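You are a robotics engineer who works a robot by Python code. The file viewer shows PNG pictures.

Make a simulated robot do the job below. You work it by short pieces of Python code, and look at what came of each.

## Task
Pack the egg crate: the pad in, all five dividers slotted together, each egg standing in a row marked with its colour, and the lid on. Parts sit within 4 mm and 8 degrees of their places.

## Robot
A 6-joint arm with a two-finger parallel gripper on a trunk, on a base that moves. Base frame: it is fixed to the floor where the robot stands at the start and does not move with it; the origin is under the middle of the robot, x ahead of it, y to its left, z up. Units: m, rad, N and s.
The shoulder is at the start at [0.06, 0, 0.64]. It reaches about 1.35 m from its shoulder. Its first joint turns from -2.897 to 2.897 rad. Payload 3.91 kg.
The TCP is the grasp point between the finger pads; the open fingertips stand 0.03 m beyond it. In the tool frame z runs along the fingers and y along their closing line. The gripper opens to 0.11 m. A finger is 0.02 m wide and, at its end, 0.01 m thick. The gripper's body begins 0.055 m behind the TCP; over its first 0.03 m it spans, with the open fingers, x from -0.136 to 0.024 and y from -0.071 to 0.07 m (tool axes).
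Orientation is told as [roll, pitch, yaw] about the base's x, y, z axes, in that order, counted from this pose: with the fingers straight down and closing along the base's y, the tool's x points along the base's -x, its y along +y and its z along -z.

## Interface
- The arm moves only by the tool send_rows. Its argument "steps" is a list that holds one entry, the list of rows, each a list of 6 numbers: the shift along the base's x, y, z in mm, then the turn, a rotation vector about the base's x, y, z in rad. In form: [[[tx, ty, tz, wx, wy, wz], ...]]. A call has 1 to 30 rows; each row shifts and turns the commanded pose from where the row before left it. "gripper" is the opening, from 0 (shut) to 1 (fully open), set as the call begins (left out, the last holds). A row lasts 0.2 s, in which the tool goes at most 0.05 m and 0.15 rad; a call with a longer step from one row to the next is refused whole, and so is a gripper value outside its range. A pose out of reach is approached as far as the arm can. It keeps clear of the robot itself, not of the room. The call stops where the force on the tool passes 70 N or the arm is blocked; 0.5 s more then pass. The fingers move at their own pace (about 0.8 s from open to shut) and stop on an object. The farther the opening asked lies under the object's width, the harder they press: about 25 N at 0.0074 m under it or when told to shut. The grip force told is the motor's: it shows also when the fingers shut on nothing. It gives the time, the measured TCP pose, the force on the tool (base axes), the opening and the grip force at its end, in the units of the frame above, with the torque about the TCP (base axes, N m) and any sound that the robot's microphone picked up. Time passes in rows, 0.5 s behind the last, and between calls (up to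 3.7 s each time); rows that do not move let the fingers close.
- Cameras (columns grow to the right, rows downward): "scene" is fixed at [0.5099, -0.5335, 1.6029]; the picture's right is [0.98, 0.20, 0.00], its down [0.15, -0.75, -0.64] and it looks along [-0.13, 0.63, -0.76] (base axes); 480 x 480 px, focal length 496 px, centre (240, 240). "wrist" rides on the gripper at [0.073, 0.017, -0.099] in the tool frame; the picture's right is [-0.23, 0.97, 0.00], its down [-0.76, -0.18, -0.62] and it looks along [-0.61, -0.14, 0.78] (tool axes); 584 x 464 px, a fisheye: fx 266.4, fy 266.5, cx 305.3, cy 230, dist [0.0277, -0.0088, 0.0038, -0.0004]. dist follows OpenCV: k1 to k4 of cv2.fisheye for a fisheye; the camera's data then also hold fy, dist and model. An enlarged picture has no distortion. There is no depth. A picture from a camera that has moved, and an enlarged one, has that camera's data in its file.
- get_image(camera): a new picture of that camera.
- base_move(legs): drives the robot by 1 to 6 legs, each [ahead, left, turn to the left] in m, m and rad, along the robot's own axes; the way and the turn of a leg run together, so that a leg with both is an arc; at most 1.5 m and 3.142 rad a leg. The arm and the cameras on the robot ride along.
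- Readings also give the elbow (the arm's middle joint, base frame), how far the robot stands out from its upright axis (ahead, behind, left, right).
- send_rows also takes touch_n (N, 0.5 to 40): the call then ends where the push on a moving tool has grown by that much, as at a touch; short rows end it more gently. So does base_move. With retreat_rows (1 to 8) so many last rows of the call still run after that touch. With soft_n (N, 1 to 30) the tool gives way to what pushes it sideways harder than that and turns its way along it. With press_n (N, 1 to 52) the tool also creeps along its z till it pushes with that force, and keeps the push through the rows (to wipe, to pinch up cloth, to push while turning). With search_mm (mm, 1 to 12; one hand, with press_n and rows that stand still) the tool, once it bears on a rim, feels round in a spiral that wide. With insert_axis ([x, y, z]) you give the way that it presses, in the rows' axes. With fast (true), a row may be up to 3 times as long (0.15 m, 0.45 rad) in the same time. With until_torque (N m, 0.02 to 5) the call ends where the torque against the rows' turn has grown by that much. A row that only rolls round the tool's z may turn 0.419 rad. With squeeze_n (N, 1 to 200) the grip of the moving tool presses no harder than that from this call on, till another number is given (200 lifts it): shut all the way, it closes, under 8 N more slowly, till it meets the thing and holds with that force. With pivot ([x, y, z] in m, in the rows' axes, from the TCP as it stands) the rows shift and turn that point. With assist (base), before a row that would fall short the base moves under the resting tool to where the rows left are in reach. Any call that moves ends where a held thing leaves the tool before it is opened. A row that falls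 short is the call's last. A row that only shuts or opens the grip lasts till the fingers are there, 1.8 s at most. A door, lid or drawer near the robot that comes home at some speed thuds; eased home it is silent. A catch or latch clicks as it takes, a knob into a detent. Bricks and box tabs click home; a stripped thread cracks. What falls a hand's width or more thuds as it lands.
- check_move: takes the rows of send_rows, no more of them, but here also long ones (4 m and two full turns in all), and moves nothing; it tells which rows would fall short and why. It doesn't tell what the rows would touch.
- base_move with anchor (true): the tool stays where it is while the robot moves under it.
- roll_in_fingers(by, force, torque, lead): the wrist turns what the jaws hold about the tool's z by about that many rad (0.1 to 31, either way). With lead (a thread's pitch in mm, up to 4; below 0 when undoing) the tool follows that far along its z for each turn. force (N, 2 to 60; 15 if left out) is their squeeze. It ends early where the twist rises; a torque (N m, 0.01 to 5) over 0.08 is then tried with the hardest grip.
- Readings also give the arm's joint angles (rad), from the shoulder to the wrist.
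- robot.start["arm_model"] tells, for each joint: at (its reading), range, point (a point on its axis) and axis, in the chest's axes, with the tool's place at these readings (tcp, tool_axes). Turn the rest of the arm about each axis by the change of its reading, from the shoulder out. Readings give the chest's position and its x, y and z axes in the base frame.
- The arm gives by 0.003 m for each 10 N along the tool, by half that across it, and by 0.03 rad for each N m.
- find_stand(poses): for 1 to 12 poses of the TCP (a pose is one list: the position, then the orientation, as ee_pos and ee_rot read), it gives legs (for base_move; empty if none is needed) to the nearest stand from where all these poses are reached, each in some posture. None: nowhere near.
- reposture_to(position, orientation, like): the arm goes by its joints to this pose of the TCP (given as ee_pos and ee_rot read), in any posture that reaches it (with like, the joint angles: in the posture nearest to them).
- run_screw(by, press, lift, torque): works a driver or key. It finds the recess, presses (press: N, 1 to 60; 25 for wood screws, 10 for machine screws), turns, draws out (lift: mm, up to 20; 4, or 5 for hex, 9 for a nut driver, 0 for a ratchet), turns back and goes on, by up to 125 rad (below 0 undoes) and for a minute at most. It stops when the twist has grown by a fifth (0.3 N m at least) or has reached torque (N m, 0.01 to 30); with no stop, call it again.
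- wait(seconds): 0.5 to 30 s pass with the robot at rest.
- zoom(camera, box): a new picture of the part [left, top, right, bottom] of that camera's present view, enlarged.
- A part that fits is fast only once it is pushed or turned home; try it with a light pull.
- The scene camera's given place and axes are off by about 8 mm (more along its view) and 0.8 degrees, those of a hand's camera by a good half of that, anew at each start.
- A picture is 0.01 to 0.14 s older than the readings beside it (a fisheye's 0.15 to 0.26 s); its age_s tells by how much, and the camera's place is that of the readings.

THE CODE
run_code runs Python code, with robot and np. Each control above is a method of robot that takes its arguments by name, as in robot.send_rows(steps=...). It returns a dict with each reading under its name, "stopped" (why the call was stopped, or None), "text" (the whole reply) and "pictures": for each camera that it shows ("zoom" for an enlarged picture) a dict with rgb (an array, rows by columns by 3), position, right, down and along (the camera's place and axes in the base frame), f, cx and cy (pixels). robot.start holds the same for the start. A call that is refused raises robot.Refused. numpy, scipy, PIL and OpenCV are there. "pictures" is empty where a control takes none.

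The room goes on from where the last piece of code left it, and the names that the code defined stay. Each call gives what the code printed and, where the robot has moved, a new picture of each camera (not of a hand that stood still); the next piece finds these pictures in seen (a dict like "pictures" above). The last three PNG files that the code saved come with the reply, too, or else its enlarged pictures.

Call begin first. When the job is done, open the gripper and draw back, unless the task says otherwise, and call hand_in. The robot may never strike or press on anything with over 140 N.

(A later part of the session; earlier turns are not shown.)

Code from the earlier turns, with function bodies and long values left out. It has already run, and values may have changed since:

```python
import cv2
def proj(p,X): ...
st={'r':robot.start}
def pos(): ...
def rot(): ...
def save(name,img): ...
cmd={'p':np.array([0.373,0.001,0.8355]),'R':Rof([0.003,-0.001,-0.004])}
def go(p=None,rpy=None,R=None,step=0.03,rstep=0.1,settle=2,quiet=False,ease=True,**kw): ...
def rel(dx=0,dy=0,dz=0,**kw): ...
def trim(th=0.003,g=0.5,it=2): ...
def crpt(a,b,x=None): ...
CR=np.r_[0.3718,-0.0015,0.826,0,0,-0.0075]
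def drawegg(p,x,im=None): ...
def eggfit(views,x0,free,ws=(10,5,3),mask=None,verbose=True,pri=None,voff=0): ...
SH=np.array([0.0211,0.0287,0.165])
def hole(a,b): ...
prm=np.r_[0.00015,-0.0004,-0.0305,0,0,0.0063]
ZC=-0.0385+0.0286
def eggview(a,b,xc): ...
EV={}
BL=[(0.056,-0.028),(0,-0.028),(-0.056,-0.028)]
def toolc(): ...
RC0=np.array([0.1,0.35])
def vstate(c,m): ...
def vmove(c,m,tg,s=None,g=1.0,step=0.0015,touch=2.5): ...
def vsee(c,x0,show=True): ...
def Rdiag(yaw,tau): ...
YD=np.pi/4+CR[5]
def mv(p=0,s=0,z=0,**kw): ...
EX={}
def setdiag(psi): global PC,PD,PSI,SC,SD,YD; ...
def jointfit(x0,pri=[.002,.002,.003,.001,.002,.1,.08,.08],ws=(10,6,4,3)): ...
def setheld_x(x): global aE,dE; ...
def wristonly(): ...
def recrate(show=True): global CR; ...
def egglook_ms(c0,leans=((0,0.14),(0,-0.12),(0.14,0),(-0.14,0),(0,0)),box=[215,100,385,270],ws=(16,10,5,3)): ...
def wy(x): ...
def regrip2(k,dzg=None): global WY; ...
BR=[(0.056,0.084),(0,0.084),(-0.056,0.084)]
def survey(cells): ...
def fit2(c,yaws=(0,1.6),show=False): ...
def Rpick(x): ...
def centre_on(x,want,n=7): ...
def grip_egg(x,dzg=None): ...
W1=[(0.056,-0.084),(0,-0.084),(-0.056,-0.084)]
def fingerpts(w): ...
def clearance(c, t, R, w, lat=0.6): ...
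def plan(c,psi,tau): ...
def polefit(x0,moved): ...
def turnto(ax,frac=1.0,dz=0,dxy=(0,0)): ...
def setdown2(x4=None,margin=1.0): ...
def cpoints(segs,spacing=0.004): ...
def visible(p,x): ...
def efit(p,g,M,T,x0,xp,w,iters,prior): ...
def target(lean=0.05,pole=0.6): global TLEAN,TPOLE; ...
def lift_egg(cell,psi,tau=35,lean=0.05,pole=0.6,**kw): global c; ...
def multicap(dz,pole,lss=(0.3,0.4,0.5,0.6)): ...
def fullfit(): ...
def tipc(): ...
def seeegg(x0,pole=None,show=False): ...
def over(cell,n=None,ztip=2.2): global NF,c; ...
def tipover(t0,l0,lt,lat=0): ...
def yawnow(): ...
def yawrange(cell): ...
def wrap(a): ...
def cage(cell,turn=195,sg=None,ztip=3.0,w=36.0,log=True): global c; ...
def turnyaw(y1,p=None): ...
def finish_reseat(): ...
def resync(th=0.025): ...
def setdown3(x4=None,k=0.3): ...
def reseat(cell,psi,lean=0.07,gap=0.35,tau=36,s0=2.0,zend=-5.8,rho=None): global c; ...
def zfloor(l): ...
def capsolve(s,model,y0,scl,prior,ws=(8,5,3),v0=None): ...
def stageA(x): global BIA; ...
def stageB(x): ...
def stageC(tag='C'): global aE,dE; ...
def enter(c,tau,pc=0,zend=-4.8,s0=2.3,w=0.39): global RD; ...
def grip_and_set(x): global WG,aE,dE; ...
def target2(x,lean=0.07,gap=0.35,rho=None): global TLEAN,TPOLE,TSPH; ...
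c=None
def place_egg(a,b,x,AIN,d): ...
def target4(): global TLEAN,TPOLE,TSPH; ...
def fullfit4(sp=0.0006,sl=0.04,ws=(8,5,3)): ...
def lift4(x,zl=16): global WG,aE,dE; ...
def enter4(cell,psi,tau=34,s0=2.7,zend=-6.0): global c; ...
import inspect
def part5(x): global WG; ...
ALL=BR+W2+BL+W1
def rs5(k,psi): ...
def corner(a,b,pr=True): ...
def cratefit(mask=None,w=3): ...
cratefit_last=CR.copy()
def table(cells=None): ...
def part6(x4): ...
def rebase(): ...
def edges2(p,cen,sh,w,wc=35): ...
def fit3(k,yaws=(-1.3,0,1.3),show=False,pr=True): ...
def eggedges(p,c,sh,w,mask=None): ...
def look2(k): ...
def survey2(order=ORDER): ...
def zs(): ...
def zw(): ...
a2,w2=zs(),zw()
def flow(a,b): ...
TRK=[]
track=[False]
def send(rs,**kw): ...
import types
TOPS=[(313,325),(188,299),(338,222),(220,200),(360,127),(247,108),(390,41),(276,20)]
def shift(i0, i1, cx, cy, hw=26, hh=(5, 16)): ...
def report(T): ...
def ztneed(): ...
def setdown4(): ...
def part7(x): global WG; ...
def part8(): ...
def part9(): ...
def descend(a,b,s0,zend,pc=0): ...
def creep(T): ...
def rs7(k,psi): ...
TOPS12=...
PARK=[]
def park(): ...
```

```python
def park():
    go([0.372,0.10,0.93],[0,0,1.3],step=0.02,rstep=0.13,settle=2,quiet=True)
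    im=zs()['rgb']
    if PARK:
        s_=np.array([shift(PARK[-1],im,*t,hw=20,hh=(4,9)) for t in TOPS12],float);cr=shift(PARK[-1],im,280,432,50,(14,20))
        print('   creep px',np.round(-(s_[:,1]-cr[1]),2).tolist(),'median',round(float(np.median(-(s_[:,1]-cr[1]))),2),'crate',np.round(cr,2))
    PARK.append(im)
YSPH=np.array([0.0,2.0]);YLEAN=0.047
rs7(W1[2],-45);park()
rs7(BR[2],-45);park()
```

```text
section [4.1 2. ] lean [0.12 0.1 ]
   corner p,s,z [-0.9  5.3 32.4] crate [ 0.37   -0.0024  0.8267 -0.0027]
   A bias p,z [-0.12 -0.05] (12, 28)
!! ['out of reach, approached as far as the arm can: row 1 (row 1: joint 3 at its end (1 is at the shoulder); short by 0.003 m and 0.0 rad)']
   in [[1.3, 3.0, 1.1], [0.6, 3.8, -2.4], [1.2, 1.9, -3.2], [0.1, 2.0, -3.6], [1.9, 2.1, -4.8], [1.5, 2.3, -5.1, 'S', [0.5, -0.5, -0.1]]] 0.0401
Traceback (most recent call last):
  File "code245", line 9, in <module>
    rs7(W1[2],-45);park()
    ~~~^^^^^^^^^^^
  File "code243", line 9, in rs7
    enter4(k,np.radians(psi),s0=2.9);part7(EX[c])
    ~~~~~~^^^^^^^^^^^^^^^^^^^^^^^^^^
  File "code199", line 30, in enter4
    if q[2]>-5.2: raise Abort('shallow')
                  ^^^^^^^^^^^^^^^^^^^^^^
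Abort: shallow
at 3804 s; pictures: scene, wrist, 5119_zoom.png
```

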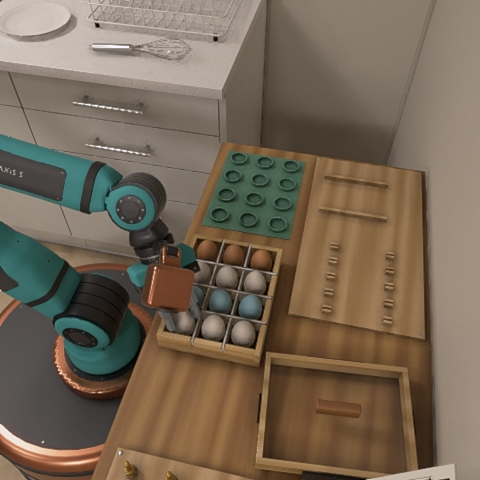

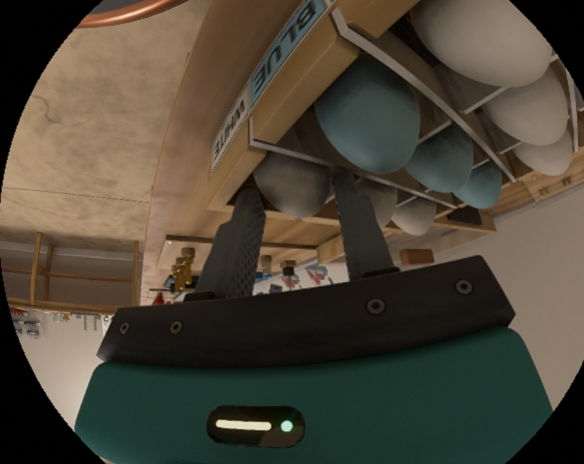

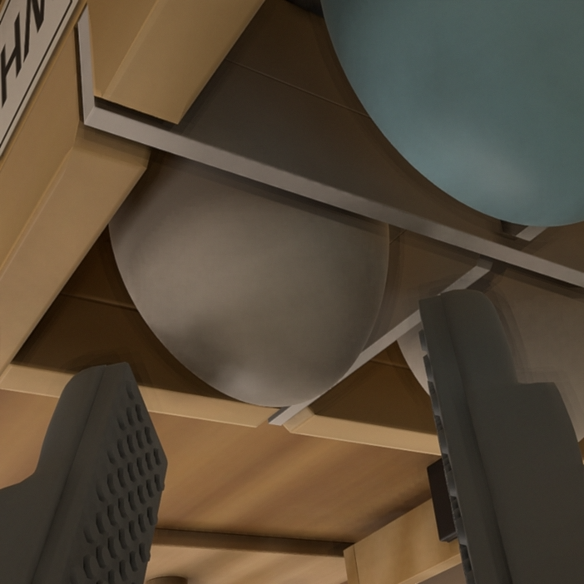

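```python
send([[0,0,1.5,0,0,0],[0,0,2,0,0,0],[0,0,3,0,0,0],[0.5,0,4,0,0,0],[0.5,0,5,0,0,0]],gripper=0.39)
rel(dx=10,dz=40,step=0.01,settle=0,quiet=True)
go([0.35,-0.08,0.925],[0,0,-0.3],step=0.015,rstep=0.1,settle=2);resync();rebase()
look2(W1[2]);park()
YSPH=np.array([0.1,2.2])
rs7(W1[2],-135);park()
```

```text
t 3809.9 cmd [ 0.35  -0.08   0.925] err [-1.3 -1.2  6.9] rot [-0.007, 0.002, -0.299] F [-0.34, 0.43, 0.28] T [0.0, -0.01, 0.01] w 0.0427 ff 0.1  
(-0.056, -0.084) off [0.9 4.8] 4.9 lean [0.067 0.291] deg 17.1 (was 16.6 ) dil -0.1 dz [-0.7 -1.1] inl 141 144
   creep px [0.2, 0.03, 0.17, 0.03, 0.03, -0.0, -0.04, 0.17, 0.15, 0.48, 0.44, -0.07] median 0.09 crate [ 0.48 -0.29]
section [-3.6  6.1] lean [-0.16  0.25]
   corner p,s,z [-4.4 -0.1 31.9] crate [ 0.3697 -0.0038  0.827  -0.0033]
   A bias p,z [0.67 0.46] (29, 31)
   in [[-1.0, 3.0, 0.3], [-0.8, 2.6, -2.9], [0.2, 3.6, -5.4], [1.0, 3.1, -5.3], [0.9, 2.8, -6.0]] 0.0399
   B sphere [-0.43  1.63] was [-1.52  1.88] lean [-0.098  0.233] was [-0.158  0.253] (24, 30)
   w 0.0382 0.0382 6.5 [-0.05, 0.4, -0.55]
   full: shift p,s,z [0.12 0.15 0.32] lean change p,s [0.006 0.039] inl 63 71
   full: shift p,s,z [0.03 0.07 0.07] lean change p,s [-0.001  0.001] inl 60 71
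   zt 7.1 gap 19.3 tries 2 off xy [0.05 0.04] z 8.3 lean [-0.004  0.044]
(-0.056, -0.084) off [0.5 3.6] 3.7 lean [-0.034  0.113] deg 6.7 (was 6.4 ) dil 0.8 dz [-1.2 -2.1] inl 140 144
   sphere [0.9 3.4] pole [1.5 1.4]
   creep px [0.65, 0.04, 0.3, 0.22, 0.1, -0.06, 0.13, 0.21, -0.35, 1.14, -0.33, -1.01] median 0.11 crate [0.61 0.08]
at 3879 s; pictures: scene, wrist, m.png
```

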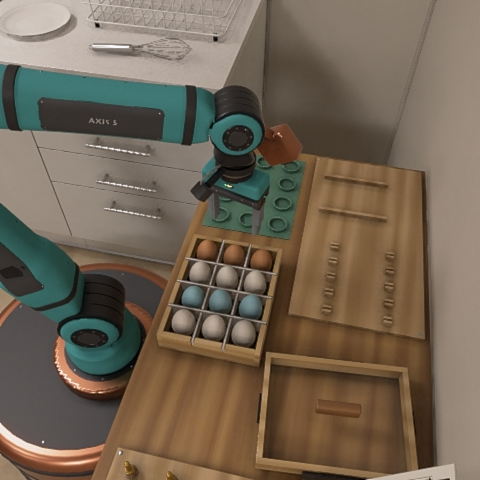

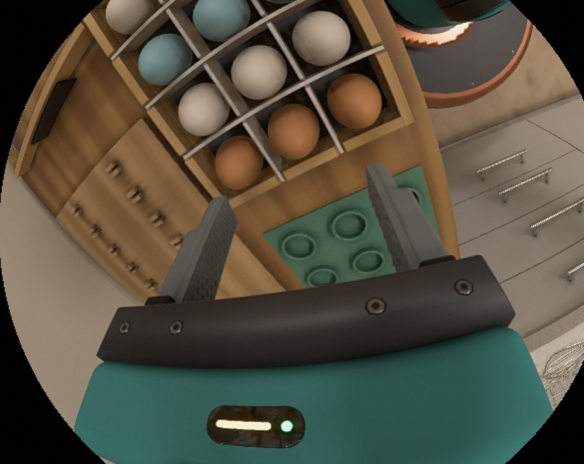

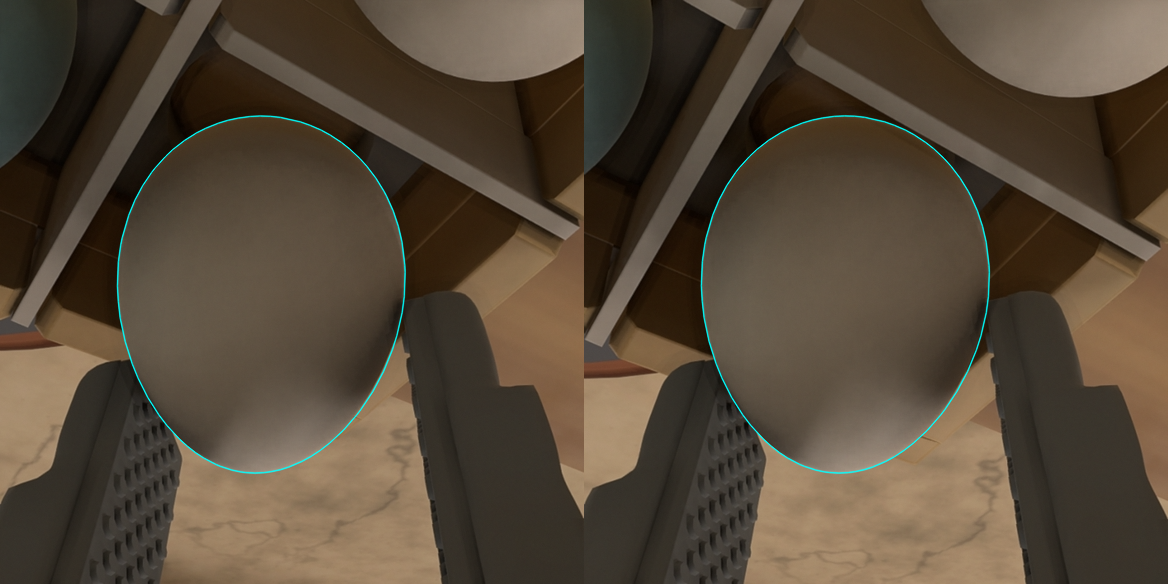

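```python
def spheres():
    S=np.array([(EX[k][:2]-hole(*k))*1000-10.5*EX[k][6:] for k in ALL]);n_=np.array([EX[k][6:]/np.linalg.norm(EX[k][6:]) for k in ALL])
    print('spheres',np.round(S,1).tolist());print('less 2.0 along lean',np.round(S-2.0*n_,1).tolist(),'mean',np.round((S-2.0*n_).mean(0),2))
survey2();spheres()
```

```text
7.0 -> (0.056, 0.084) off [0.4 4.7] 4.7 lean [0.059 0.179] deg 10.8 (was 11.0 ) dil 0.9 dz [ 0.2 -0.6] inl 138 140
 8.3 -> (0, 0.084) off [0.3 4.7] 4.7 lean [0.04  0.222] deg 12.9 (was 12.9 ) dil 1.1 dz [-0.4 -1.8] inl 133 141
 8.7 -> (-0.056, 0.084) off [0.  4.5] 4.5 lean [0.027 0.221] deg 12.8 (was 12.9 ) dil 0.3 dz [ 0.7 -0.4] inl 137 144
 7.9 -> (0.056, 0.028) off [-1.3  4.5] 4.7 lean [-0.033  0.199] deg 11.5 (was 11.7 ) dil 1.5 dz [-1.2 -1.4] inl 138 144
 6.2 -> (0, 0.028) off [-0.8  4.2] 4.3 lean [-0.018  0.172] deg 9.9 (was 9.9 ) dil 1.2 dz [-0.9 -1.5] inl 137 144
 6.0 -> (-0.056, 0.028) off [1.1 4.1] 4.2 lean [0.033 0.168] deg 9.8 (was 9.8 ) dil 1.3 dz [-0.9 -1.9] inl 144 144
 8.1 -> (0.056, -0.028) off [1.3 4.6] 4.8 lean [0.057 0.212] deg 12.6 (was 12.6 ) dil 0.5 dz [-0.5 -0.6] inl 144 144
 8.2 -> (0, -0.028) off [-1.3  4. ] 4.2 lean [-0.084  0.172] deg 11.0 (was 11.1 ) dil 0.2 dz [ 0.3 -0.2] inl 141 143
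 5.3 -> (-0.056, -0.028) off [3.1 1.7] 3.6 lean [0.1   0.053] deg 6.5 (was 6.1 ) dil 0.3 dz [ 0.6 -2.7] inl 142 144
 7.0 -> (0.056, -0.084) off [-0.2  4.6] 4.6 lean [-0.003  0.189] deg 10.8 (was 10.7 ) dil 0.7 dz [-1.4 -1. ] inl 132 141
 4.8 -> (0, -0.084) off [0.7 4.2] 4.3 lean [0.054 0.123] deg 7.7 (was 7.8 ) dil -0.0 dz [0.1 0.3] inl 141 142
 6.7 -> (-0.056, -0.084) off [0.5 3.6] 3.6 lean [-0.037  0.11 ] deg 6.6 (was 6.4 ) dil 0.6 dz [-0.9 -1.8] inl 142 144
spheres [[0.6, 3.2], [0.8, 3.0], [0.7, 3.1], [-0.4, 2.8], [-0.1, 3.0], [1.4, 3.2], [1.0, 2.7], [-0.1, 2.8], [2.4, 2.1], [-0.2, 2.9], [0.1, 3.6], [0.8, 3.4]]
less 2.0 along lean [[-0.0, 1.3], [0.4, 1.1], [0.4, 1.1], [-0.1, 0.8], [0.1, 1.0], [1.0, 1.3], [0.5, 0.7], [0.8, 1.0], [0.6, 1.2], [-0.1, 0.9], [-0.7, 1.7], [1.5, 1.5]] mean [0.36 1.12]
at 3931 s; pictures: scene, wrist, m.png
```

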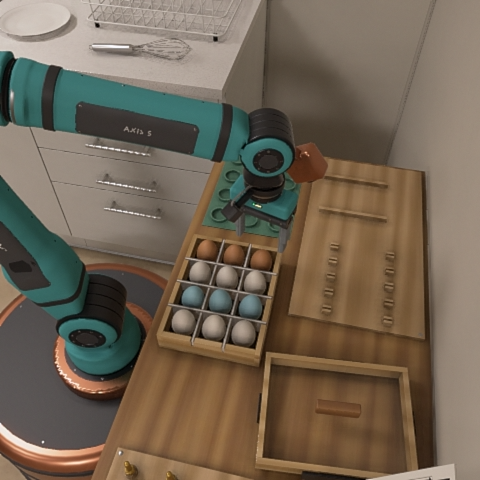

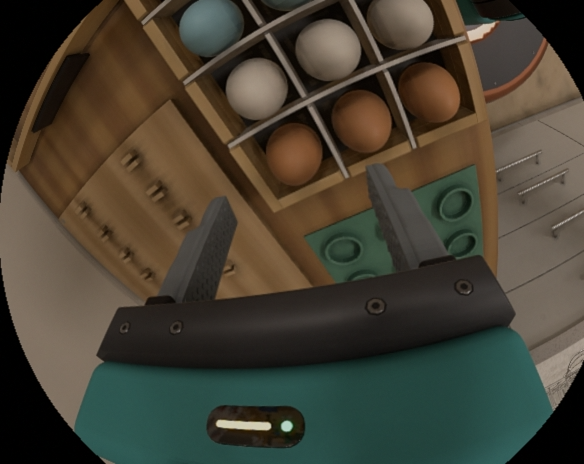

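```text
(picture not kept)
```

```python
def bigshift(i0,i1,cx,cy,hw=20,hh=(5,12)):
    def hp(im):
        g=np.log(im.astype(np.float32)+10);return (cv2.GaussianBlur(g,(0,0),1.0)-cv2.GaussianBlur(g,(0,0),4.0))
    P,Q=hp(i0),hp(i1);y0=max(cy-hh[0],0);T=P[y0:cy+hh[1],cx-hw:cx+hw];ya=max(y0-7,0)
    R_=cv2.matchTemplate(Q[ya:cy+hh[1]+7,cx-hw-7:cx+hw+7],T,cv2.TM_CCOEFF_NORMED);j,i=np.unravel_index(R_.argmax(),R_.shape)
    dy=0
    if 0<j<R_.shape[0]-1: dy=0.5*(R_[j-1,i]-R_[j+1,i])/(R_[j-1,i]-2*R_[j,i]+R_[j+1,i])
    return i-7,ya+j+dy-y0
for n_ in range(1,len(PARK)):
    print(n_,[round(float(-bigshift(PARK[n_-1],PARK[n_],*t)[1]),1) for t in TOPS12])
save('m',np.hstack([PARK[1][150:480,0:420],PARK[2][150:480,0:420],PARK[3][150:480,0:420]]))
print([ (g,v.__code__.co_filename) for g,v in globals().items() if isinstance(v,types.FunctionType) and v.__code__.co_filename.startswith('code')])
```

```text
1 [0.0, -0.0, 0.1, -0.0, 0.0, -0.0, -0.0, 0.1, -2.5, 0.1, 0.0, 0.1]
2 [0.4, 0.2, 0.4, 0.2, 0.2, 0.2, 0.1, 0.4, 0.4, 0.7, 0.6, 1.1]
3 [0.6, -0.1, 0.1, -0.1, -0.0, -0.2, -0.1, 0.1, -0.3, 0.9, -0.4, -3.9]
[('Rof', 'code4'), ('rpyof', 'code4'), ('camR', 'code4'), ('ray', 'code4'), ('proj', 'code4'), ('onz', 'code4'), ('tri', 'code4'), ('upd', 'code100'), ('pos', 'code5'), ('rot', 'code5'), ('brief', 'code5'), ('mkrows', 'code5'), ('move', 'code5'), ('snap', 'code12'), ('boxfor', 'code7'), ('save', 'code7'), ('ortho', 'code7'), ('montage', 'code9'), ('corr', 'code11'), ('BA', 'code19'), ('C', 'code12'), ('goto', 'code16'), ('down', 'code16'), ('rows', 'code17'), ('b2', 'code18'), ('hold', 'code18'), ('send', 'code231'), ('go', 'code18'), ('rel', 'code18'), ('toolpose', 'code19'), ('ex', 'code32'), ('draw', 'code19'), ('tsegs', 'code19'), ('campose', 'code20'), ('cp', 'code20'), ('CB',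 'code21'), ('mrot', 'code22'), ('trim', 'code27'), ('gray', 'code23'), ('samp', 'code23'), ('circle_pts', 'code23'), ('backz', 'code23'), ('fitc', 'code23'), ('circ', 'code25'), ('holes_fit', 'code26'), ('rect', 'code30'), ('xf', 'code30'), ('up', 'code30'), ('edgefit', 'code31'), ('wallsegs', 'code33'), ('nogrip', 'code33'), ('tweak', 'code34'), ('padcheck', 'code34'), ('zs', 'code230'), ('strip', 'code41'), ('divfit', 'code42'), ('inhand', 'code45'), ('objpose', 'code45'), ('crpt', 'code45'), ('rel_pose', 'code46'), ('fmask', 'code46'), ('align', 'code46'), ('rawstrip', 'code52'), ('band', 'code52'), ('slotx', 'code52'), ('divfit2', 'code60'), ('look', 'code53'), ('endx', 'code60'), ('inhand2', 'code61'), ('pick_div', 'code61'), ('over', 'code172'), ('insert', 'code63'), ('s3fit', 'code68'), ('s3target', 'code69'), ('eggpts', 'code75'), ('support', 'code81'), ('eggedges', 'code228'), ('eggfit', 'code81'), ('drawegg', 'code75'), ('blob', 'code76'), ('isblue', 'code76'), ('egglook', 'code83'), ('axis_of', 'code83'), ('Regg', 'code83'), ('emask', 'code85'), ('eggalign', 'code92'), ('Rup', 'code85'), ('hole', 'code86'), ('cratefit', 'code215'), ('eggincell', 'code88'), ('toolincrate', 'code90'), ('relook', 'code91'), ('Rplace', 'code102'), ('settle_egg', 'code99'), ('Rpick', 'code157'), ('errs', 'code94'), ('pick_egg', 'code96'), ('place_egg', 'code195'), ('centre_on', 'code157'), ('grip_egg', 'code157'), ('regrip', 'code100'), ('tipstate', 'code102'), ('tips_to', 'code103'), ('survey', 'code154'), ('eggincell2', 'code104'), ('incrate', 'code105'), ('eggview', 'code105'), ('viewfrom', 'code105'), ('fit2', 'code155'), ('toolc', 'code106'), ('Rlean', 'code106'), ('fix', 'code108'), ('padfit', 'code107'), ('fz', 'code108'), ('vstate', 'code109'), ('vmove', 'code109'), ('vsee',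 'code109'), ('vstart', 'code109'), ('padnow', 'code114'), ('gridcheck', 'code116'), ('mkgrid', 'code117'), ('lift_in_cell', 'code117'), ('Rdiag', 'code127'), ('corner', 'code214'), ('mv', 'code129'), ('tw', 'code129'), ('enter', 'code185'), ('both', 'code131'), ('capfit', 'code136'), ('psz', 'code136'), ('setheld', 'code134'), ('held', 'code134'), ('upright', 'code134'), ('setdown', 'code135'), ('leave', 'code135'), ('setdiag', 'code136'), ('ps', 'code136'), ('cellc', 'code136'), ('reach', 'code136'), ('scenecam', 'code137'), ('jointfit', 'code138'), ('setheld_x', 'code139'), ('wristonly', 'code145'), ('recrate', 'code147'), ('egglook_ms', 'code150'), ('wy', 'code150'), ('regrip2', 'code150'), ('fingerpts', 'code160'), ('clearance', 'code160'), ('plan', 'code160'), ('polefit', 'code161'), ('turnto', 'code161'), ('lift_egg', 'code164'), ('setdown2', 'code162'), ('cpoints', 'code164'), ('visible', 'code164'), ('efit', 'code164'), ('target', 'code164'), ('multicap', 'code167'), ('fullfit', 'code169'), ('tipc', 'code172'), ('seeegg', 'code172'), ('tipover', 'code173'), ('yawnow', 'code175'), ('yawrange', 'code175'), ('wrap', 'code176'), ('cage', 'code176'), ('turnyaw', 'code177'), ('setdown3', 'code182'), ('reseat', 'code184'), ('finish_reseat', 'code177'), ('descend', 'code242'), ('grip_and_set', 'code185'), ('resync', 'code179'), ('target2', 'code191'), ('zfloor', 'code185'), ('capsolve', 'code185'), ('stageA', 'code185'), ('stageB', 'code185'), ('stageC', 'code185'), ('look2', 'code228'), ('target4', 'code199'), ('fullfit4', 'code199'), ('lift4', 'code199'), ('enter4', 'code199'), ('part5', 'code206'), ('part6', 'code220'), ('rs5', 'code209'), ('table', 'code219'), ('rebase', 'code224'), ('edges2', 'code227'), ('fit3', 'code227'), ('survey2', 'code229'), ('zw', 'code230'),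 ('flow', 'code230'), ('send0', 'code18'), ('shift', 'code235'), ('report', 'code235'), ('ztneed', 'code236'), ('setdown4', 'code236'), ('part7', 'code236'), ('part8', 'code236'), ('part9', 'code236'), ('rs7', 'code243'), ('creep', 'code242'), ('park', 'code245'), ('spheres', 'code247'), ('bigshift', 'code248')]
at 3931 s; pictures: m.png
```

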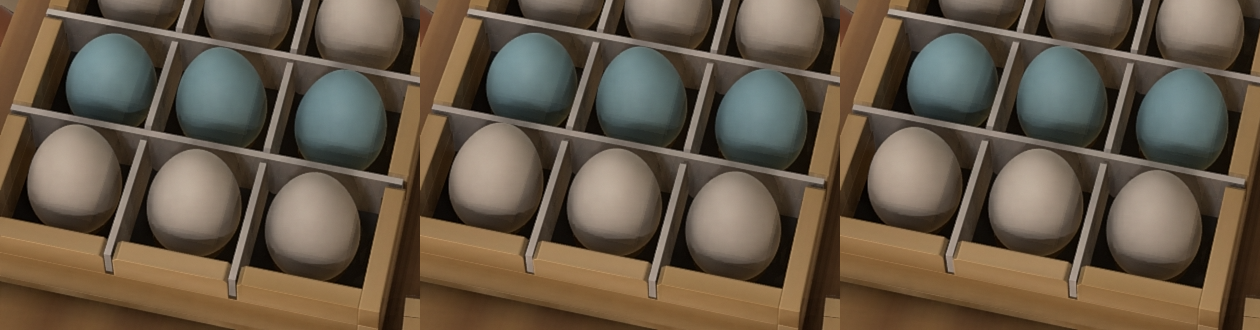

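```python
T3=[(313,325),(188,299),(76,279),(338,222),(390,41)]
print([round(float(-bigshift(a2['rgb'],TRK[0]['im'],*t)[1]),1) for t in TOPS12])
print([round(float(-bigshift(TRK[0]['im'],PARK[0],*t)[1]),1) for t in TOPS12])
for i in range(1,len(TRK)):
    T=TRK[i];print('%2d %6.1f %-30s w%.4f z%.4f f%s %s'%(i,T['t']-TRK[0]['t'],T['who'][:30],T['w'],T['z'],np.round(T['f'],1),'S' if T['stop'] else ' '),[round(float(-bigshift(TRK[0]['im'],T['im'],*t)[1]),1) for t in T3])
```

```text
[-1.0, -1.3, 0.4, -0.9, 0.3, -0.9, 0.4, 0.3, -1.8, 0.2, -2.1, 0.8]
[-0.9, -5.3, 1.0, -2.0, 0.6, 0.3, 0.0, 0.8, 1.0, 1.4, 1.1, 2.4]
 1    5.2 go/rs7/<module>                w0.0434 z0.9337 f[-0.2  0.7  0.7]   [-0.0, 0.0, -0.0, -2.3, 6.0]
 2    7.2 go/enter/enter4                w0.0434 z0.9241 f[0.1 0.2 0.1]   [-0.0, 0.0, -0.0, -0.0, -0.0]
 3    9.3 go/enter/enter4                w0.0434 z0.8898 f[-0.2  0.1  0.2]   [-0.0, 0.0, -0.0, 0.1, 0.0]
 4   11.5 go/rel/mv                      w0.0434 z0.8648 f[ 0.1 -0.4 -0.4]   [-0.0, -0.1, -0.1, 0.1, -1.0]
 5   12.4 tweak/tw/enter                 w0.0434 z0.8640 f[0.1 0.1 0.1]   [-0.0, -0.1, -0.0, 0.0, -0.2]
 6   13.3 tweak/tw/enter                 w0.0434 z0.8641 f[-0.4  0.2  0. ]   [-0.0, -0.0, -0.0, 0.0, 0.1]
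 7   14.7 go/rel/mv                      w0.0434 z0.8587 f[ 0.1  0.2 -0.2]   [-0.0, -0.1, -0.0, 0.0, -0.9]
 8   15.5 go/rel/mv                      w0.0434 z0.8587 f[0.5 0.  0. ]   [-0.0, -0.1, -0.0, 0.0, -0.9]
 9   16.6 go/rel/mv                      w0.0434 z0.8529 f[-0.6 -0.1 -0.8]   [-0.0, -0.1, -0.1, 0.0, -3.0]
10   17.7 go/rel/mv                      w0.0392 z0.8491 f[-1.3  0.3  0.2]   [0.3, -0.2, 0.4, 0.2, -3.2]
11   19.1 part7/rs7/<module>             w0.0379 z0.8490 f[-0.1 -0.  -0.2]   [1.2, 0.9, 2.1, 0.2, -3.4]
12   20.2 go/rel/mv                      w0.0379 z0.8552 f[-0.4 -0.  -0.2]   [1.2, 0.9, 2.2, 0.3, -2.2]
13   21.6 go/turnto/part8                w0.0379 z0.8588 f[-0.4  0.2 -0.4]   [1.2, 0.9, 2.1, 0.3, -0.9]
14   23.6 go/turnto/part8                w0.0379 z0.8694 f[-0.4 -0.3 -0.4]   [1.2, 0.8, 2.0, 0.3, -1.1]
15   24.8 go/turnto/part8                w0.0379 z0.8679 f[-0.1 -0.1 -0.8]   [1.2, 0.9, 2.1, 0.4, -1.1]
16   26.6 go/turnto/part9                w0.0379 z0.8572 f[-0.5 -0.2 -1.1]   [1.2, 0.9, 2.1, 0.3, -1.1]
17   27.5 tweak/setdown4/part9           w0.0379 z0.8579 f[ 0.1  0.  -0.5]   [1.2, 0.9, 2.1, 0.3, -1.6]
18   28.4 tweak/setdown4/part9           w0.0379 z0.8577 f[ 0.2  0.4 -0.5]   [1.2, 0.9, 2.1, 0.3, -1.1]
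19   29.3 tweak/setdown4/part9           w0.0379 z0.8552 f[ 0.2  0.1 -0.6]   [1.2, 0.9, 2.1, 0.3, -1.6]
20   30.2 tweak/setdown4/part9           w0.0379 z0.8561 f[ 0.   0.  -0.3]   [1.2, 0.9, 2.1, 0.3, -1.1]
21   31.1 tweak/setdown4/part9           w0.0379 z0.8546 f[-0.4  0.2 -1.1]   [1.2, 0.9, 2.2, 0.3, -1.1]
22   32.0 tweak/setdown4/part9           w0.0379 z0.8565 f[ 0.1  0.  -0.5]   [1.2, 0.8, 2.1, 0.2, -1.7]
23   33.2 tweak/setdown4/part9           w0.0379 z0.8561 f[ 0.1 -0.1 -0.9]   [1.4, 1.0, 2.2, 0.3, -1.6]
24   33.7 setdown4/part9/part8           w0.0379 z0.8561 f[-0.   0.2 -0.4]   [1.4, 1.0, 2.2, 0.3, -1.0]
25   34.3 setdown4/part9/part8           w0.0418 z0.8563 f[ 0.4 -0.  -0.5]   [1.4, 1.1, 2.3, 0.3, -1.0]
26   35.9 go/rel/finish_reseat           w0.0418 z0.8708 f[ 1.1 -0.1 -0.4]   [1.5, 1.1, 2.3, 0.4, -1.0]
27   37.4 go/rel/finish_reseat           w0.0418 z0.9123 f[ 0.5 -0.3 -0.3]   [1.4, 1.1, 2.4, 0.0, -1.0]
28   40.0 go/finish_reseat/part9         w0.0418 z0.9278 f[ 0.1 -0.5  0.4]   [1.5, 1.1, 2.4, 0.0, -1.0]
29   44.7 go/viewfrom/finish_reseat      w0.0770 z0.9085 f[0.2 0.2 0.2]   [1.4, 1.1, 2.4, 0.7, 0.0]
30   48.6 go/viewfrom/look2              w0.0770 z0.9060 f[ 0.2 -0.2  0. ]   [1.4, 1.1, 2.3, 0.0, -1.0]
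31   52.5 go/viewfrom/look2              w0.0770 z0.9081 f[ 0.2 -0.1 -0. ]   [1.4, 1.1, 2.4, 0.3, -0.9]
at 3931 s; pictures: none, as the robot has not moved
```

```python
import linecache
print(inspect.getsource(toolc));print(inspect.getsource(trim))
prm[0]+=0.0003;prm[1]+=0.0008;prm[5]=0.004
park()
c=BR[1];x=EX[c];m=np.array([0,-1.0]);n=np.array([-m[1],m[0]]);h=np.array(hole(*c))
o=(x[:2]-h)*1000-RC0+x[6:]*10.5;st0=np.array([o@m-32.5,o@n*0.5,2.2]);print(o,st0)
tg=crpt(*(h+(RC0+st0[0]*m+st0[1]*n)/1000))
go([tg[0],tg[1],0.91],[0,0,np.pi/2+CR[5]],gripper=0.185,step=0.02,settle=3,quiet=True);trim(th=0.006);rebase()
go([tg[0],tg[1],0.885],step=0.008,settle=3,quiet=True)
s=vstate(c,m);print(s);s=vmove(c,m,[st0[0],st0[1],20],s,g=0.85,step=0.004)
s=vmove(c,m,[st0[0],st0[1],6],s,step=0.003)
s=vmove(c,m,[st0[0]+2,st0[1],3.0],s,g=0.8)
x=vsee(c,x);REF=zs()['rgb'];save('m2',REF)
```

```text
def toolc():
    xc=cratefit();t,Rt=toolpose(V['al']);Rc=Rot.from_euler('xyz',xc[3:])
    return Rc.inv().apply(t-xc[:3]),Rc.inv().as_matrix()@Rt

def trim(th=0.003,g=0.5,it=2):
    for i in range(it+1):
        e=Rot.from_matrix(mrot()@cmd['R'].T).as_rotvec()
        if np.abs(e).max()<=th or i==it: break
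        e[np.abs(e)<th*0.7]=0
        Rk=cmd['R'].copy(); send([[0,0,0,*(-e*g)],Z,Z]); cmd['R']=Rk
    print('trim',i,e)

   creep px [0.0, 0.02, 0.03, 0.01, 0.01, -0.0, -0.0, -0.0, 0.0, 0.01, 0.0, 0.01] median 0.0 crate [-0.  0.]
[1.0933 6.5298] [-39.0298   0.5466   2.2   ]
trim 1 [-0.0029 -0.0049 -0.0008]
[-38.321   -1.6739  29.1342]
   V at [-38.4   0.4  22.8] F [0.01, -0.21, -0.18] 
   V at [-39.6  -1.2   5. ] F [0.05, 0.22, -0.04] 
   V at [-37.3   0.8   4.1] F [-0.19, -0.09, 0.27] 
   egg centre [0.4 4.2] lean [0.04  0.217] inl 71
at 3943 s; pictures: scene, wrist, m.png, m2.png
```

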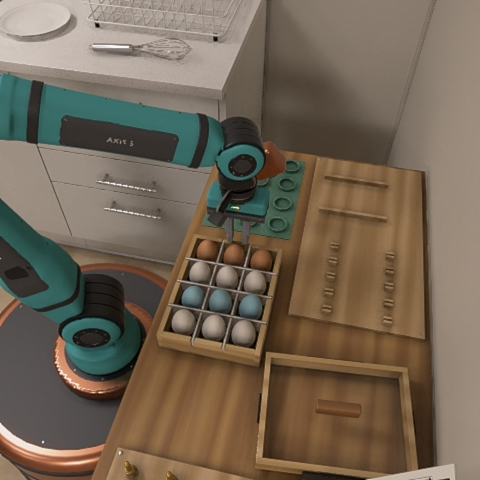

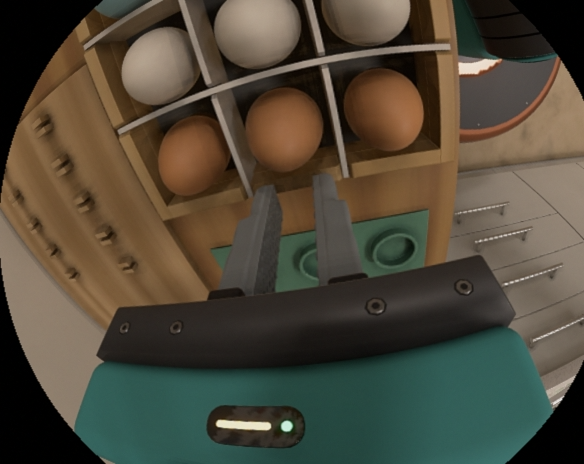

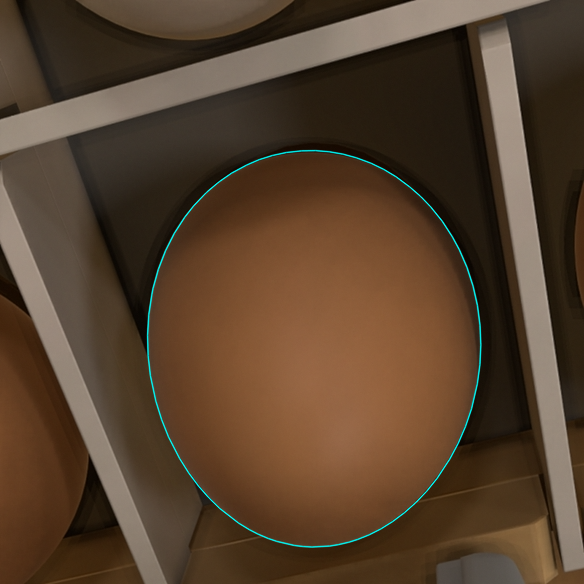

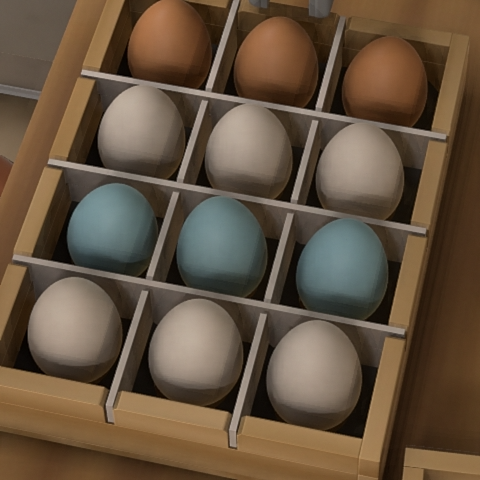

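```python
TOPS12=[(391,37),(279,17),(170,4),(361,123),(249,104),(143,84),(343,219),(221,196),(115,183),(316,321),(195,298),(73,277)]
def others():
    im=zs()['rgb'];cr=bigshift(REF,im,280,432,50,(14,20))
    sh=[round(float(-(bigshift(REF,im,*t)[1]-cr[1])),1) for t in TOPS12];print('      up px',sh,'crate',np.round(cr,1))
    xc=cratefit_last.copy()
    for k in (BR[0],BR[2]):
        p_=eggview(*k,xc);x_,n_,ni=eggfit([(p_,2)],NB[k],[0,1,2,6,7],ws=(12,7,4,3),verbose=False,pri=[.01,.01,0.0004,.001,.002,.1,.2,.2]);NB[k]=x_
        print('      ',k,'sphere',np.round((x_[:2]-hole(*k))*1000-10.5*x_[6:],1),'lean',np.round(x_[6:],3),ni)
    return np.median([sh[i] for i in (3,4,5,6,9)])
NB={k:EX[k].copy() for k in (BR[0],BR[2])}
others()
for tg in ([-33,0.5,2.2],[-29.5,0.4,2.4],[-26.5,0.2,3.0],[-23.5,0,3.8],[-21.5,0,4.3]):
    s=vmove(c,m,tg,s,g=0.9);x=vsee(c,x);sp=(x[:2]-h)*1000-10.5*x[6:];print('      sphere',np.round(sp,1))
    if st['r']['stopped'] or sp[1]<-1.6: break
others()
```

```text
up px [0.0, 0.0, 0.0, 0.0, 0.0, 0.0, 0.0, 0.1, -0.0, -0.0, 0.0, -0.0] crate [0. 0.]
       (0.056, 0.084) sphere [0.  1.9] lean [0.051 0.178] 61
       (-0.056, 0.084) sphere [0.4 1.9] lean [0.047 0.208] 68
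   V at [-32.5   1.3   2.2] F [-0.68, 0.18, -0.2] 
   egg centre [0.5 4.1] lean [0.041 0.214] inl 72
      sphere [0.  1.9]
   V at [-29.7   0.2   2. ] F [-0.04, 0.13, 0.05] 
   egg centre [0.5 4.1] lean [0.043 0.216] inl 72
      sphere [0.  1.8]
   V at [-27.6   1.3   3.5] F [-0.03, -0.26, 0.18] 
   egg centre [0.8 3.7] lean [0.054 0.205] inl 69
      sphere [0.2 1.5]
   V at [-24.   -0.4   3.9] F [0.14, 0.34, -0.03] 
   egg centre [-0.2  1.1] lean [0.02  0.125] inl 67
      sphere [-0.4 -0.2]
   V at [-21.8  -0.2   4. ] F [0.07, 0.0, 0.06] 
   egg centre [-0.1 -0.7] lean [0.026 0.062] inl 65
      sphere [-0.3 -1.3]
      up px [0.0, -7.0, 0.0, 0.0, 0.0, 0.0, 0.1, 0.1, -0.0, 0.0, 0.0, 0.0] crate [0. 0.]
       (0.056, 0.084) sphere [0.1 1.9] lean [0.049 0.181] 61
       (-0.056, 0.084) sphere [0.4 1.9] lean [0.046 0.205] 72
at 3950 s; pictures: scene, wrist, m.png
```

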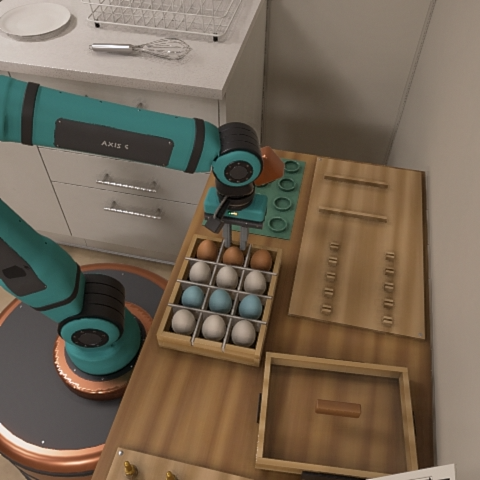

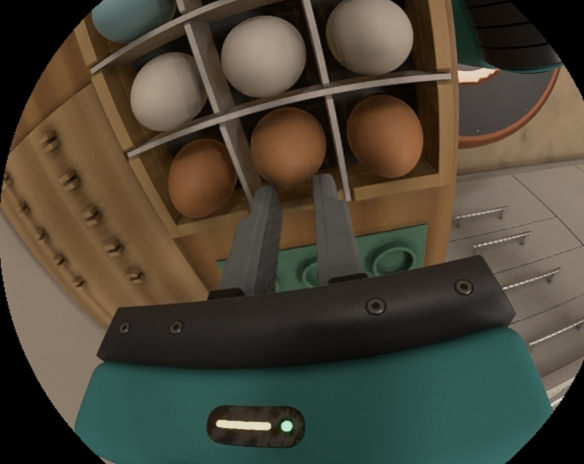

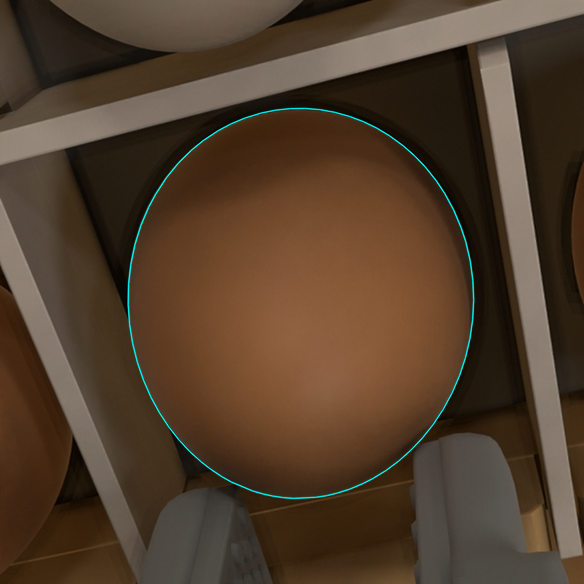

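```python
tg=np.array([-21.8,-0.1,4.1])
for i in range(6):
    tg=tg+[1.0,0,0.1]
    s=vmove(c,m,tg,s,g=0.8,step=0.001,touch=3.0);x=vsee(c,x);sp=(x[:2]-h)*1000-10.5*x[6:];print('      sphere',np.round(sp,1))
    md=others();f=np.linalg.norm(st['r'].get('mean force') or st['r']['contact_force'])
    if st['r']['stopped'] or f>4 or md<-2.5 or x[7]<-0.1: break
```

```text
V at [-20.6  -0.2   4.1] F [-0.08, 0.13, -0.09] 
   egg centre [-0.2 -1.2] lean [-0.019  0.121] inl 38
      sphere [-0.  -2.5]
      up px [0.0, -7.0, 0.0, 0.0, 0.0, 0.0, 0.1, 0.1, -0.0, 0.1, 0.0, 0.0] crate [0. 0.]
       (0.056, 0.084) sphere [-0.   1.9] lean [0.048 0.183] 61
       (-0.056, 0.084) sphere [0.4 1.9] lean [0.044 0.204] 72
   V at [-19.5  -0.2   4.3] F [0.03, 0.07, 0.42] 
   egg centre [-0.3 -1.7] lean [-0.018  0.151] inl 30
      sphere [-0.1 -3.2]
      up px [0.1, -7.0, 0.0, 0.0, 0.0, 0.0, 0.1, 0.1, -0.0, 0.1, 0.0, 0.0] crate [0. 0.]
       (0.056, 0.084) sphere [0.1 1.8] lean [0.047 0.182] 61
       (-0.056, 0.084) sphere [0.4 1.9] lean [0.044 0.206] 72
   V at [-18.5  -0.3   4.6] F [-0.16, 1.03, 1.15] 
   egg centre [-0.2 -2.1] lean [0.045 0.17 ] inl 27
      sphere [-0.7 -3.9]
      up px [0.1, -7.0, 0.0, 0.0, 0.0, 0.1, 0.1, 0.1, -0.0, 0.1, 0.0, 0.0] crate [0. 0.]
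       (0.056, 0.084) sphere [-0.   1.8] lean [0.05  0.185] 60
       (-0.056, 0.084) sphere [0.4 1.8] lean [0.044 0.206] 72
   V at [-18.8   0.2   4.6] F [-0.25, 0.5, 0.34] 
   egg centre [ 0.1 -2. ] lean [0.053 0.159] inl 28
      sphere [-0.4 -3.7]
      up px [0.1, -7.0, 0.0, 0.0, 0.0, 0.1, 0.1, 0.1, -0.0, 0.1, 0.0, 0.0] crate [0. 0.]
       (0.056, 0.084) sphere [0.1 1.9] lean [0.049 0.185] 60
       (-0.056, 0.084) sphere [0.4 1.9] lean [0.045 0.206] 72
   V at [-17.8   0.2   5. ] F [-0.3, 0.88, 0.49] 
   egg centre [ 0.2 -2.5] lean [0.06  0.165] inl 25
      sphere [-0.4 -4.2]
      up px [0.1, -4.0, 0.0, 0.0, 0.0, 0.1, 0.1, 0.1, -0.0, 0.1, 0.0, 0.0] crate [0. 0.]
       (0.056, 0.084) sphere [0.  1.8] lean [0.049 0.188] 61
       (-0.056, 0.084) sphere [0.4 1.8] lean [0.044 0.207] 72
   V at [-16.6   0.3   5.2] F [0.41, 2.15, 2.9] 
   egg centre [ 0.7 -2.8] lean [0.131 0.189] inl 19
      sphere [-0.7 -4.8]
      up px [0.1, -4.0, 0.0, 0.0, 0.0, 0.1, 0.1, 0.1, -0.0, 0.0, 0.0, 0.0] crate [0. 0.]
       (0.056, 0.084) sphere [0.1 1.8] lean [0.051 0.189] 61
       (-0.056, 0.084) sphere [0.4 1.8] lean [0.045 0.208] 72
at 3956 s; pictures: scene, wrist, m.png
```

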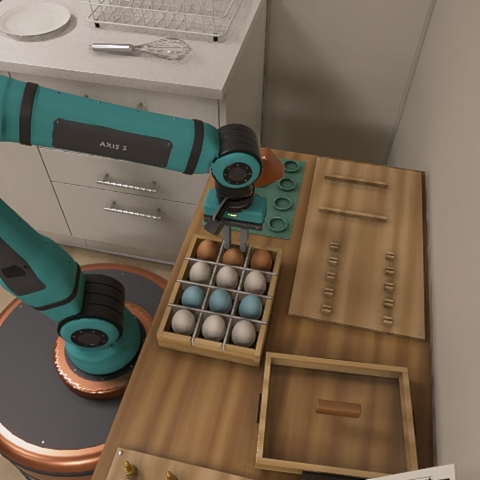

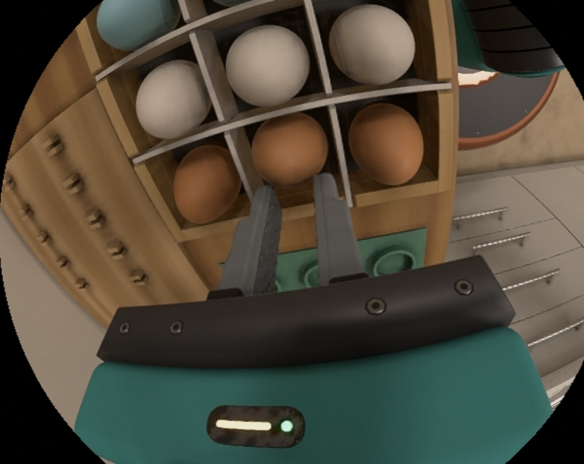

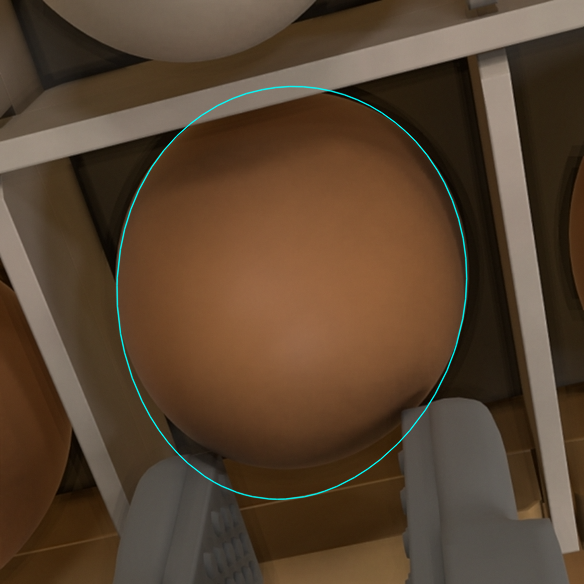

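```python
def vsee2(starts=(0.03,-0.03,-0.09,-0.15,-0.21)):
    xc=cratefit();p_=EV[c,'v']=eggview(*c,xc);best=None
    Pd=np.array([[-0.03,0.056+0.0022,0.0005],[0.03,0.056+0.0022,0.0005]]);ud=proj(p_,Pd)
    mk=lambda uv:(uv[:,1]>np.interp(uv[:,0],np.sort(ud[:,0]),ud[np.argsort(ud[:,0]),1])+6)
    for l_ in starts:
        x0=np.r_[h[0],h[1]-0.002+0.0105*l_,ZC,SH,0.01,l_]
        x_,n_,ni=eggfit([(p_,2)],x0,[0,1,2,6,7],ws=(14,8,5,3),verbose=False,mask=mk,pri=[.01,.01,0.0006,.001,.002,.1,.2,.2])
        if best is None or ni>best[1]: best=(x_,ni,n_)
    x_=best[0];print('      egg sphere',np.round((x_[:2]-h)*1000-10.5*x_[6:],1),'z',round((x_[2]-ZC)*1000,1),'lean',np.round(x_[6:],3),best[1:]);save('m',drawegg(p_,x_));return x_
x=vsee2()
```

```text
egg sphere [-0.8 -3.6] z 1.8 lean [ 0.088 -0.085] (np.int64(53), np.int64(56))
at 3956 s; pictures: m.png
```

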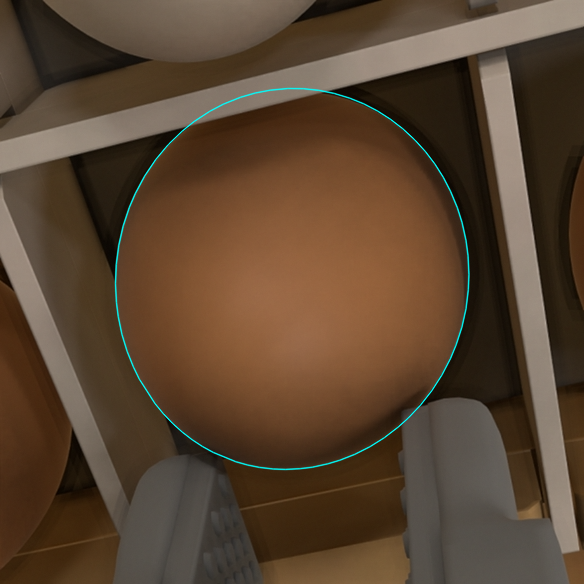

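```python
for i in range(4):
    r=rel(dy=-0.35,dz=-0.55,step=0.001,ease=False,quiet=True,settle=3,touch_n=3);f=np.array(r.get('mean force') or r['contact_force']);print('F',f,vstate(c,m))
    x=vsee2();md=others()
    if np.linalg.norm(f)>6 or md<-2.5: break
```

```text
F [1.17 3.67 4.55] [-16.2762   0.5544   4.8287]
      egg sphere [-0.8 -3.6] z 1.7 lean [ 0.103 -0.097] (np.int64(55), np.int64(56))
      up px [0.1, -4.1, 0.0, 0.0, 0.0, 0.1, 0.1, 0.1, -0.0, 0.0, 0.0, 0.0] crate [0. 0.]
       (0.056, 0.084) sphere [0.1 1.8] lean [0.05  0.191] 60
       (-0.056, 0.084) sphere [0.4 1.8] lean [0.045 0.208] 72
F [-0.5  0.   0.3] [-16.6793   0.7717   4.4968]
      egg sphere [-1.2 -4.1] z 1.6 lean [ 0.135 -0.088] (np.int64(53), np.int64(56))
      up px [-0.8, -4.4, -1.2, -1.3, -1.2, -0.9, -1.4, -1.7, -1.2, -2.9, -3.8, -2.0] crate [-1. -0.]
       (0.056, 0.084) sphere [-0.2  1. ] lean [0.03  0.175] 61
       (-0.056, 0.084) sphere [0.1 0.8] lean [0.047 0.199] 72
F [0.69 1.79 1.89] [-16.9269   0.1954   4.3226]
      egg sphere [-1.4 -4. ] z 1.2 lean [ 0.125 -0.077] (np.int64(52), np.int64(56))
      up px [-1.0, -4.4, -1.2, -1.3, -1.2, -0.9, -1.4, -1.7, -1.9, -2.9, -3.7, -2.1] crate [-1. -0.]
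       (0.056, 0.084) sphere [0. 1.] lean [0.044 0.176] 61
       (-0.056, 0.084) sphere [0.1 0.8] lean [0.048 0.201] 72
F [0.68 2.28 2.53] [-16.3887   0.2973   4.3975]
      egg sphere [-1.3 -4. ] z 1.3 lean [ 0.123 -0.094] (np.int64(53), np.int64(55))
      up px [-0.9, -4.3, -1.1, -1.2, -1.2, -0.9, -1.4, -1.7, -1.9, -2.9, -3.4, -2.0] crate [-1. -0.]
       (0.056, 0.084) sphere [-0.1  1. ] lean [0.044 0.175] 62
       (-0.056, 0.084) sphere [0.1 0.8] lean [0.048 0.2  ] 72
at 3960 s; pictures: scene, wrist, m.png
```

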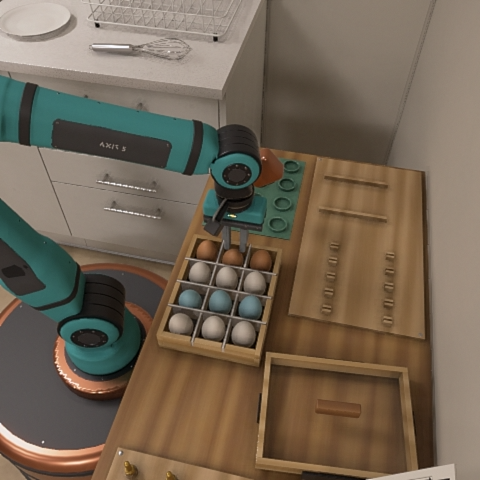

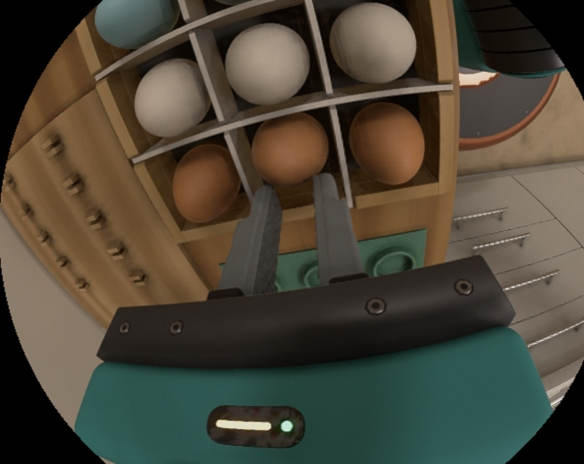

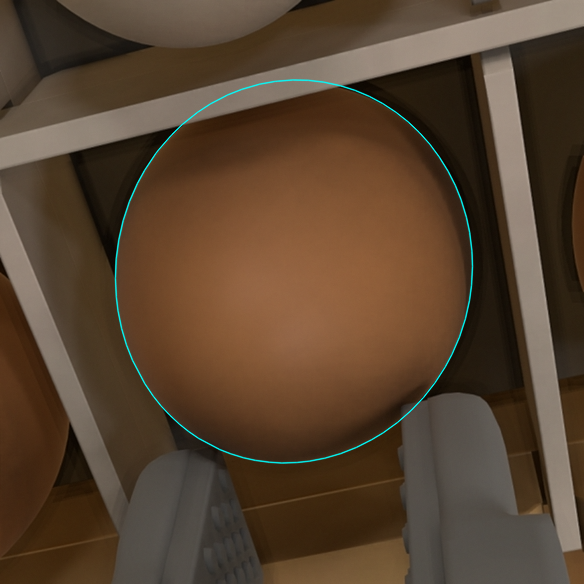

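```python
rel(dy=3.0,dz=0.3,step=0.0005,ease=False,quiet=True,settle=1)
rel(dy=9,dz=2,step=0.001,ease=False,quiet=True,settle=1)
rel(dy=4,dz=25,step=0.004,quiet=True,settle=0)
go([cmd['p'][0],cmd['p'][1],0.92],quiet=True,step=0.01,settle=1);rebase()
prm[0]-=0.0003;prm[1]-=0.0009
EX[c][6:]=[0.1,-0.08];EX[c][:2]=np.array(hole(*c))+[0.002,-0.002]
survey2();spheres();PARK.clear();park()
```

```text
10.8 -> (0.056, 0.084) off [0.1 3.6] 3.6 lean [0.059 0.187] deg 11.2 (was 11.2 ) dil 0.9 dz [-0.9 -1.3] inl 141 142
 7.3 -> (0, 0.084) off [ 1.1 -3. ] 3.1 lean [ 0.226 -0.064] deg 13.5 (was 13.8 ) dil 0.5 dz [ 0.1 -0.4] inl 131 141
12.8 -> (-0.056, 0.084) off [0.2 3.4] 3.4 lean [0.033 0.224] deg 12.9 (was 13.0 ) dil 1.1 dz [-1.3 -1.2] inl 134 144
11.5 -> (0.056, 0.028) off [-1.6  3.3] 3.6 lean [-0.032  0.181] deg 10.5 (was 10.5 ) dil 1.1 dz [-1.  -1.4] inl 136 143
 9.9 -> (0, 0.028) off [-1.  3.] 3.1 lean [-0.016  0.172] deg 9.9 (was 9.9 ) dil 1.1 dz [-0.9 -1.6] inl 137 142
 9.8 -> (-0.056, 0.028) off [0.9 2.8] 3.0 lean [0.032 0.172] deg 10.0 (was 10.0 ) dil 1.1 dz [-1.  -1.4] inl 143 144
12.6 -> (0.056, -0.028) off [1.4 3.7] 3.9 lean [0.061 0.195] deg 11.7 (was 11.6 ) dil 1.1 dz [-1.2 -1.8] inl 144 144
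11.0 -> (0, -0.028) off [-0.8  2.9] 3.0 lean [-0.075  0.144] deg 9.3 (was 9.2 ) dil 0.9 dz [-0.5 -1.3] inl 138 143
 6.5 -> (-0.056, -0.028) off [-1.9 -5.7] 6.0 lean [-0.043 -0.226] deg 13.2 (was 13.4 ) dil -0.1 dz [ 0.8 -0.9] inl 122 131
10.8 -> (0.056, -0.084) off [0.4 3.2] 3.2 lean [0.015 0.173] deg 9.9 (was 9.9 ) dil 0.9 dz [-1.  -1.2] inl 143 144
 7.7 -> (0, -0.084) off [0.7 2.3] 2.4 lean [0.055 0.067] deg 5.0 (was 5.3 ) dil 0.3 dz [0.3 0.2] inl 141 141
 6.6 -> (-0.056, -0.084) off [-3.3 -4. ] 5.2 lean [-0.164 -0.146] deg 12.6 (was 12.9 ) dil 0.6 dz [-0.4 -1.2] inl 131 141
spheres [[0.3, 2.1], [-0.5, -1.6], [0.6, 2.0], [-0.7, 1.9], [-0.2, 1.9], [1.1, 2.0], [1.1, 2.1], [0.3, 2.1], [-1.1, -2.4], [0.4, 1.9], [0.2, 2.4], [-1.5, -1.5]]
less 2.0 along lean [[-0.3, 0.2], [-2.5, -1.0], [0.3, -0.0], [-0.3, -0.1], [-0.0, -0.1], [0.7, -0.0], [0.5, 0.2], [1.2, 0.3], [-0.7, -0.4], [0.2, -0.1], [-1.0, 0.8], [0.0, -0.2]] mean [-0.16 -0.04]
at 4023 s; pictures: scene, wrist, m.png
```

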